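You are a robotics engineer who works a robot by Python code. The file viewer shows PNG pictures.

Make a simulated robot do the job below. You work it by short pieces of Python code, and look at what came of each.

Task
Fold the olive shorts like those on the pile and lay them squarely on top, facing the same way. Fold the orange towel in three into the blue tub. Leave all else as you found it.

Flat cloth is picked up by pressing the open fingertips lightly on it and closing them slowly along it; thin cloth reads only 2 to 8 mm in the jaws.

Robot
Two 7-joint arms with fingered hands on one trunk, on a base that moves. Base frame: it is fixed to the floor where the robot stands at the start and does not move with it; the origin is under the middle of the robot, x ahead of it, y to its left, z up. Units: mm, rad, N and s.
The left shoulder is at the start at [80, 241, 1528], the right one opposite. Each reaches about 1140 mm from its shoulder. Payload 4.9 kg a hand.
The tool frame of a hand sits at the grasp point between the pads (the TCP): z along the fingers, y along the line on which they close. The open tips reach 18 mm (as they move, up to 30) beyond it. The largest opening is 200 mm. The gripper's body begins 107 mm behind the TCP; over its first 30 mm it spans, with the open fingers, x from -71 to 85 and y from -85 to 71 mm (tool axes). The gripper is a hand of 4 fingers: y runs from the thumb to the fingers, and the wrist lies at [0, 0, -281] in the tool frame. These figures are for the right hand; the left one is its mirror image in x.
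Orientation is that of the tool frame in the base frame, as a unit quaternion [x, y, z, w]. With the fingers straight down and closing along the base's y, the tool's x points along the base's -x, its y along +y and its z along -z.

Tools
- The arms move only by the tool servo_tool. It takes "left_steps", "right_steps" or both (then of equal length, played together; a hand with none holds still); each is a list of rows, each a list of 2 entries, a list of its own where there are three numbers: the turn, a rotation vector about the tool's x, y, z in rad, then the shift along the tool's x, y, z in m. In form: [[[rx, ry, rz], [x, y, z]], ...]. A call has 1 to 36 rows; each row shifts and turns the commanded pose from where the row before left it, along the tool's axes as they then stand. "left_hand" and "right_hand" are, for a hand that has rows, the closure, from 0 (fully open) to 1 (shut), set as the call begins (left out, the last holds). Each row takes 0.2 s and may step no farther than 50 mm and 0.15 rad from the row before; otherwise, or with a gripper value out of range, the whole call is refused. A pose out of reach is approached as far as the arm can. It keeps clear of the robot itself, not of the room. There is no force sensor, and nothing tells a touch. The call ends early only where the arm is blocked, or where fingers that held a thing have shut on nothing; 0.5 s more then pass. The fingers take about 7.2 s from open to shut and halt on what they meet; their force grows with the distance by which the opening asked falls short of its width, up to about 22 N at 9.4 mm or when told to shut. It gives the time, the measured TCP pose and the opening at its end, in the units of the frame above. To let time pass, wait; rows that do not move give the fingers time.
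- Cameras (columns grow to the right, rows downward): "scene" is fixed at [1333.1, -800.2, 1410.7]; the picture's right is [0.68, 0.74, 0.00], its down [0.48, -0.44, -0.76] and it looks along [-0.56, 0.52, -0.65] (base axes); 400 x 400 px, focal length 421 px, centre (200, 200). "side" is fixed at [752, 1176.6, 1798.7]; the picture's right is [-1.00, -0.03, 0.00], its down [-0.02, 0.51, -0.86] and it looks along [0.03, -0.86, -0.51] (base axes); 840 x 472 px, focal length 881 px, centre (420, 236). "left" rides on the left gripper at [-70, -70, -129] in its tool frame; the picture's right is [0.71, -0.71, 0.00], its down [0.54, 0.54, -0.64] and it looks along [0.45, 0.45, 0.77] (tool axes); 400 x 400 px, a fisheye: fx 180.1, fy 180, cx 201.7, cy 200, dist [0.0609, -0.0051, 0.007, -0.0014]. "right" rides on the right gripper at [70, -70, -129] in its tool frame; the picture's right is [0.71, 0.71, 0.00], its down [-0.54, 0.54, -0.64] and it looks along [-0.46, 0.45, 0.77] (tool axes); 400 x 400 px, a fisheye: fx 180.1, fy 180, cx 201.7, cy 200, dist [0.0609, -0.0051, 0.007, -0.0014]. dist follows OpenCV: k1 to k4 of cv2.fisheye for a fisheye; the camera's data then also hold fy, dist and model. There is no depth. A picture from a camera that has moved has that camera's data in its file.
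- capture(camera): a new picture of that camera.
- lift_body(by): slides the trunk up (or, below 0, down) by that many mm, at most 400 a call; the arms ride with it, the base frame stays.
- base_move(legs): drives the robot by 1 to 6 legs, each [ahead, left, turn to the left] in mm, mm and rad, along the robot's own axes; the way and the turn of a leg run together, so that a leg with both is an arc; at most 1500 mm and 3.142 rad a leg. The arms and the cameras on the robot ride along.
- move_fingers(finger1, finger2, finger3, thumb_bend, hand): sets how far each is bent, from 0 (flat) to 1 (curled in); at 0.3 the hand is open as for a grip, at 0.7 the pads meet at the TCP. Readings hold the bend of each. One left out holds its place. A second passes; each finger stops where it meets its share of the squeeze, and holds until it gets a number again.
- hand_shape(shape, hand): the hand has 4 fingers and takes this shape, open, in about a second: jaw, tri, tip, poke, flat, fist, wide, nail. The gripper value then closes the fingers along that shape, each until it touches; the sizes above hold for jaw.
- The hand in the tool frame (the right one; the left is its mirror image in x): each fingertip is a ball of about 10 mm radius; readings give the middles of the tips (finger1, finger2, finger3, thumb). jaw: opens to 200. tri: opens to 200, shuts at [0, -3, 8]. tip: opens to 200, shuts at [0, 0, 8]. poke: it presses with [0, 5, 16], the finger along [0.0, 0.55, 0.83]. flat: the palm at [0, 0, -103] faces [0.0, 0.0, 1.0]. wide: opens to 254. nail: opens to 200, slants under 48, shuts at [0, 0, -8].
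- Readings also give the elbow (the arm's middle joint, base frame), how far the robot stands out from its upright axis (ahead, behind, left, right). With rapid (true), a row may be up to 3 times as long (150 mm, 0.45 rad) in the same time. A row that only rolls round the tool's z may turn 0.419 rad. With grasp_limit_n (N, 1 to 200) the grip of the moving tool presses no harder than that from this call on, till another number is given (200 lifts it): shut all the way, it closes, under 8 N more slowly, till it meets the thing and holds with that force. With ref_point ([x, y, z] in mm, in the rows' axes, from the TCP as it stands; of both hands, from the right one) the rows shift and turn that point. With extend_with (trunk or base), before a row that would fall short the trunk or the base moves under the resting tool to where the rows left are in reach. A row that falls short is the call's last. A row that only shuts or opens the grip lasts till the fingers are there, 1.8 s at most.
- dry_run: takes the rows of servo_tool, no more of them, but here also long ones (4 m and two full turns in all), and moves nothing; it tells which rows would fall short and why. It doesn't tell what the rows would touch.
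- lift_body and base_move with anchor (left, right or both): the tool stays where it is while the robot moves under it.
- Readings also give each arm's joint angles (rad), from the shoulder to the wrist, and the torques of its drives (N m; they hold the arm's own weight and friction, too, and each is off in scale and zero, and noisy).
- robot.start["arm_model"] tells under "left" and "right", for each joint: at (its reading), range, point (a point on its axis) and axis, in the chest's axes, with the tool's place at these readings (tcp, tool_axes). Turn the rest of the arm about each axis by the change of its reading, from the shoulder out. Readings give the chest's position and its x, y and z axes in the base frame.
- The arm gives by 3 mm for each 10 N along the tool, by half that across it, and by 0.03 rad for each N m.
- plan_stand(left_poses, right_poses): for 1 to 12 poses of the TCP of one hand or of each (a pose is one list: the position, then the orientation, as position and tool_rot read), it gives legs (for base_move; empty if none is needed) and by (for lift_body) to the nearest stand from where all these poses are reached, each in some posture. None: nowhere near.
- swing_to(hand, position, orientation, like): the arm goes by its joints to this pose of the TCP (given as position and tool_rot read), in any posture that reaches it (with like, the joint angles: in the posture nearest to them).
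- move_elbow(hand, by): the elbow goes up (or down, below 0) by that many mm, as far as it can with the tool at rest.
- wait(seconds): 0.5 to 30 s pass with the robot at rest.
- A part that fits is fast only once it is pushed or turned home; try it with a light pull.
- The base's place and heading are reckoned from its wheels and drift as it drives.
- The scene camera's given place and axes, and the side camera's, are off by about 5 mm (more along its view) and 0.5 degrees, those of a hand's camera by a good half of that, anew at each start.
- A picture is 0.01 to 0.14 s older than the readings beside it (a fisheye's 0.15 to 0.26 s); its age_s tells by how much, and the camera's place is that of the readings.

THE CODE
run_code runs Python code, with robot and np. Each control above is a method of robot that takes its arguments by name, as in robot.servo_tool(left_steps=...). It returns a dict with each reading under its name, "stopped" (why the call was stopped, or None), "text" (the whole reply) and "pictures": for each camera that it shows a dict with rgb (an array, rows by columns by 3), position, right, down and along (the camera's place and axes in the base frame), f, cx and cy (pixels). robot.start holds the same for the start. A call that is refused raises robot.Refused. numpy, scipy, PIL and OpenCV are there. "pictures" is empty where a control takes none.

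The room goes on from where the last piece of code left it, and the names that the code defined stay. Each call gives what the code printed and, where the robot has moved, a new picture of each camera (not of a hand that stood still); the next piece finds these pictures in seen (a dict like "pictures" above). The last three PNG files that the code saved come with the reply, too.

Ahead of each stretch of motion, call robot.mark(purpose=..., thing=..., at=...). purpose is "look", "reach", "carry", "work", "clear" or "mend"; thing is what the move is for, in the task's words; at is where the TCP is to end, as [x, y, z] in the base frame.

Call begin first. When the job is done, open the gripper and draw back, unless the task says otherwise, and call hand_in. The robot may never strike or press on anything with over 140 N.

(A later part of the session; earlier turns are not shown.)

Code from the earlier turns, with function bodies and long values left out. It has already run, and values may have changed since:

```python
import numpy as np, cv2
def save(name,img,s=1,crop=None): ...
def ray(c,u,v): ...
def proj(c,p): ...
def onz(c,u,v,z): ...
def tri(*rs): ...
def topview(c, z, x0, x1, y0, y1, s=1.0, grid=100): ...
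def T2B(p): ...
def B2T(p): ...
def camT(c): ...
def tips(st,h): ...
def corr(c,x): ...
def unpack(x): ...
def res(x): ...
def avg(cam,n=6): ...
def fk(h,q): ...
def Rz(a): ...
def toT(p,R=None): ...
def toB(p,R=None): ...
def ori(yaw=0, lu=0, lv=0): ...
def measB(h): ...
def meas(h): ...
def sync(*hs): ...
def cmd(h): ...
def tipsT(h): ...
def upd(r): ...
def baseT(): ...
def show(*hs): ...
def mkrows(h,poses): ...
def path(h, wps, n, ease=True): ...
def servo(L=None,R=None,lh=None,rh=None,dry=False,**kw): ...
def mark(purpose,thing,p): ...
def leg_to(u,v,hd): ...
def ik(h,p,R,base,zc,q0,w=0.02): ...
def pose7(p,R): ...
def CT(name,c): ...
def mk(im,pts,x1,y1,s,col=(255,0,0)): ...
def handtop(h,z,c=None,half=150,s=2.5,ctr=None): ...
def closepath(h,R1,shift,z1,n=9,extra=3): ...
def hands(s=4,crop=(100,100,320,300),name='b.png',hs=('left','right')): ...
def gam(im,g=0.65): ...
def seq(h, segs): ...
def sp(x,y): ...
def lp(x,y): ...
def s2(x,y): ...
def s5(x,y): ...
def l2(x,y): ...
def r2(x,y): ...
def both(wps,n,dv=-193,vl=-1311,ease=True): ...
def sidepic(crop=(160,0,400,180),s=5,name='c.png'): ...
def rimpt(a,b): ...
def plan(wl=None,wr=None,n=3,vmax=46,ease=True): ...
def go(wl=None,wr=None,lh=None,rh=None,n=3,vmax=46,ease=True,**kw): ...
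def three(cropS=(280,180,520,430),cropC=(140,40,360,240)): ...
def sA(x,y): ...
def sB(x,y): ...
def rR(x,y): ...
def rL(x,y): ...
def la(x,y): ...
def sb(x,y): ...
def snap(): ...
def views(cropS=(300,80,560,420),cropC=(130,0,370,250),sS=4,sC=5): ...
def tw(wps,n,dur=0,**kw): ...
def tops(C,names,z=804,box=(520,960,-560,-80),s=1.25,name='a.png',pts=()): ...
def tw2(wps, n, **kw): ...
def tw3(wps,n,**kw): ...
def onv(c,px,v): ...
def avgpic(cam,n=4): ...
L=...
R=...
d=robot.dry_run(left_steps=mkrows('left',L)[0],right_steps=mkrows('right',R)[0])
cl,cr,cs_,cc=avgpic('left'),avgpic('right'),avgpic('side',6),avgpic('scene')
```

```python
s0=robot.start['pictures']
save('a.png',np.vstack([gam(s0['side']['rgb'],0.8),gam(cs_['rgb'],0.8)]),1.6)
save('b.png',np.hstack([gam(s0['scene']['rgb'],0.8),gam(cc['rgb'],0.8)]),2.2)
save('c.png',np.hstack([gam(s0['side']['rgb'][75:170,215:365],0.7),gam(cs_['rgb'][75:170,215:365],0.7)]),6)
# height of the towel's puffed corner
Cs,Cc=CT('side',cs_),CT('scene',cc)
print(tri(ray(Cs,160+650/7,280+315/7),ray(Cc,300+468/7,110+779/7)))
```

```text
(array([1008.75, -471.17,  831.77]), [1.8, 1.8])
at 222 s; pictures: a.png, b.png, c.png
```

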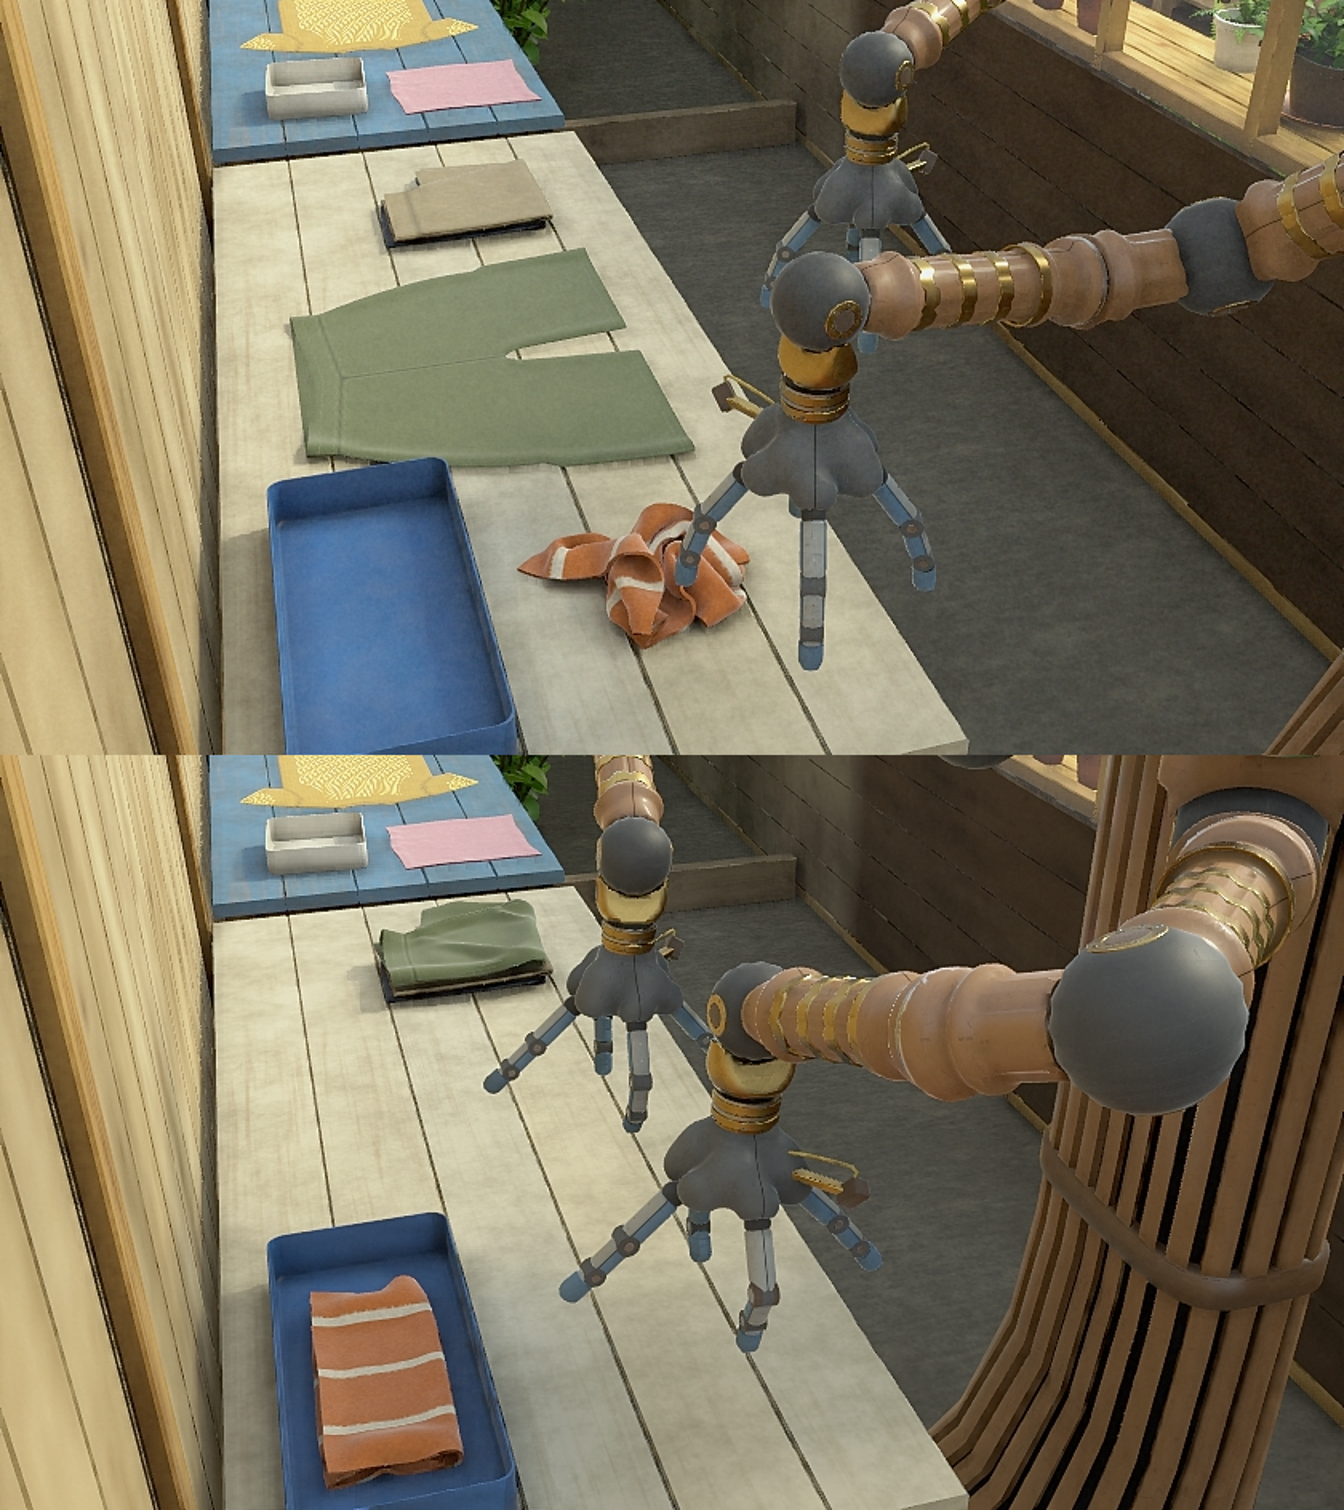

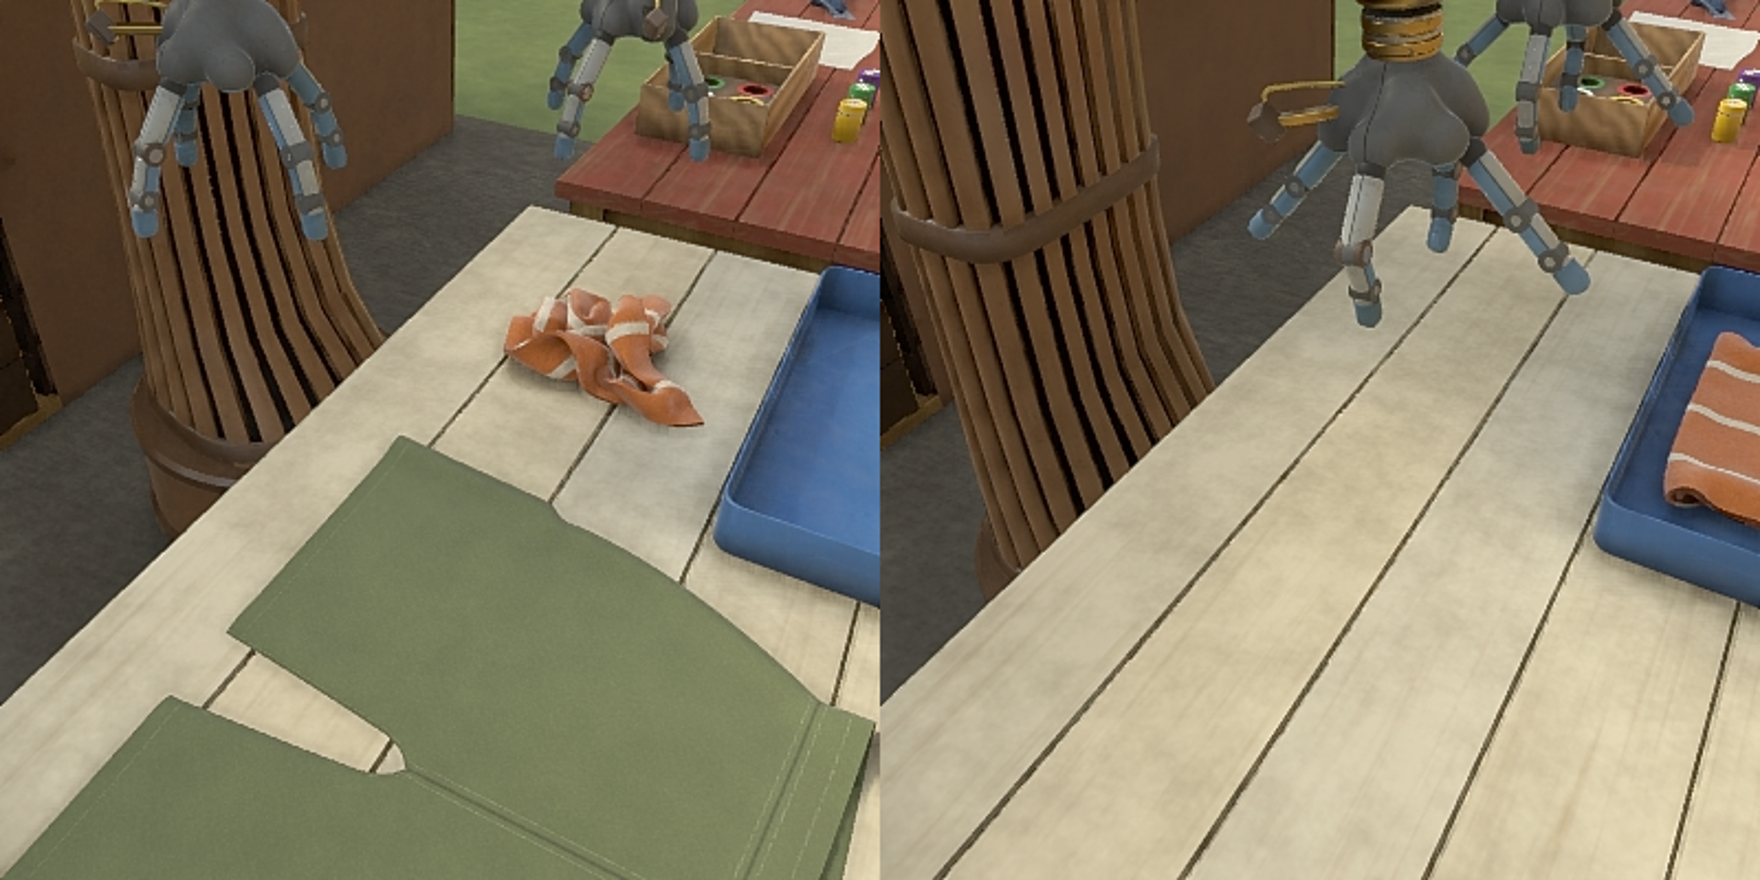

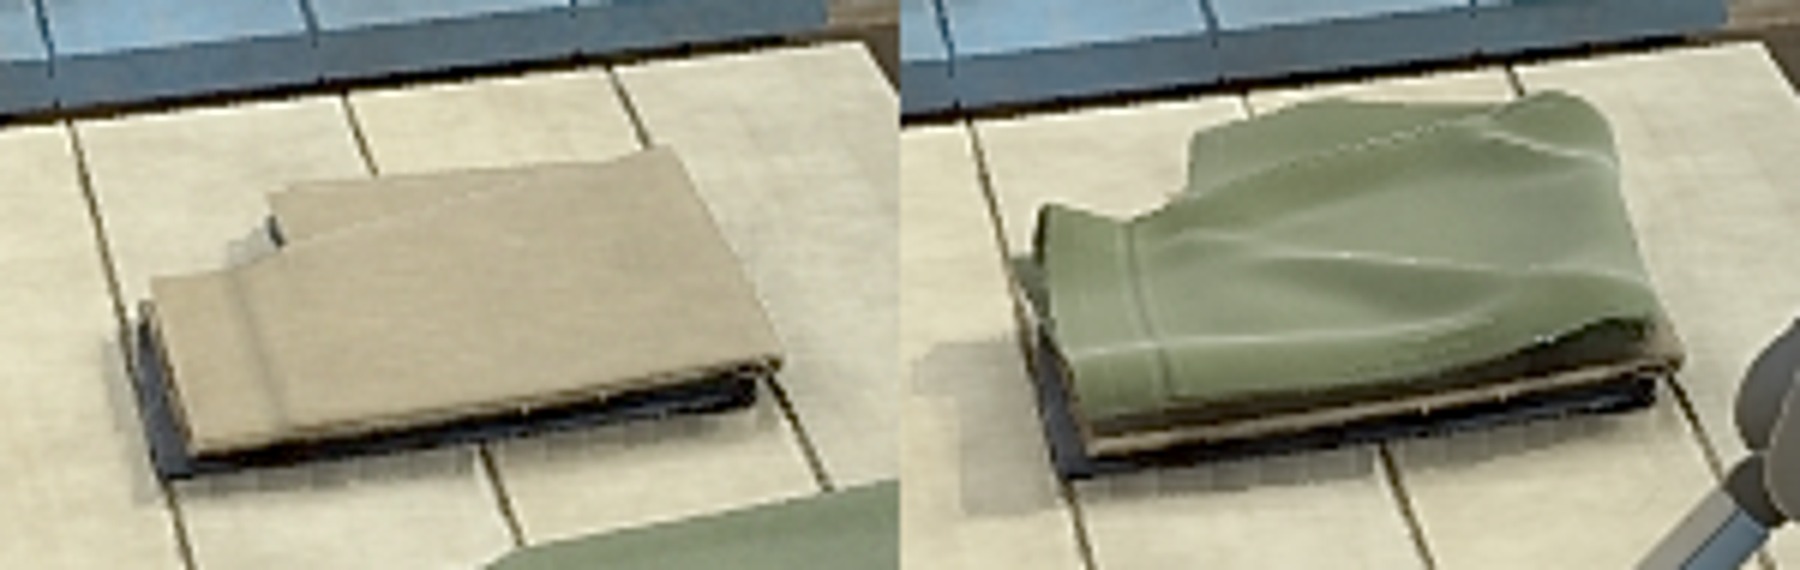

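Request:
hand_in()

```text
Handed in.
```

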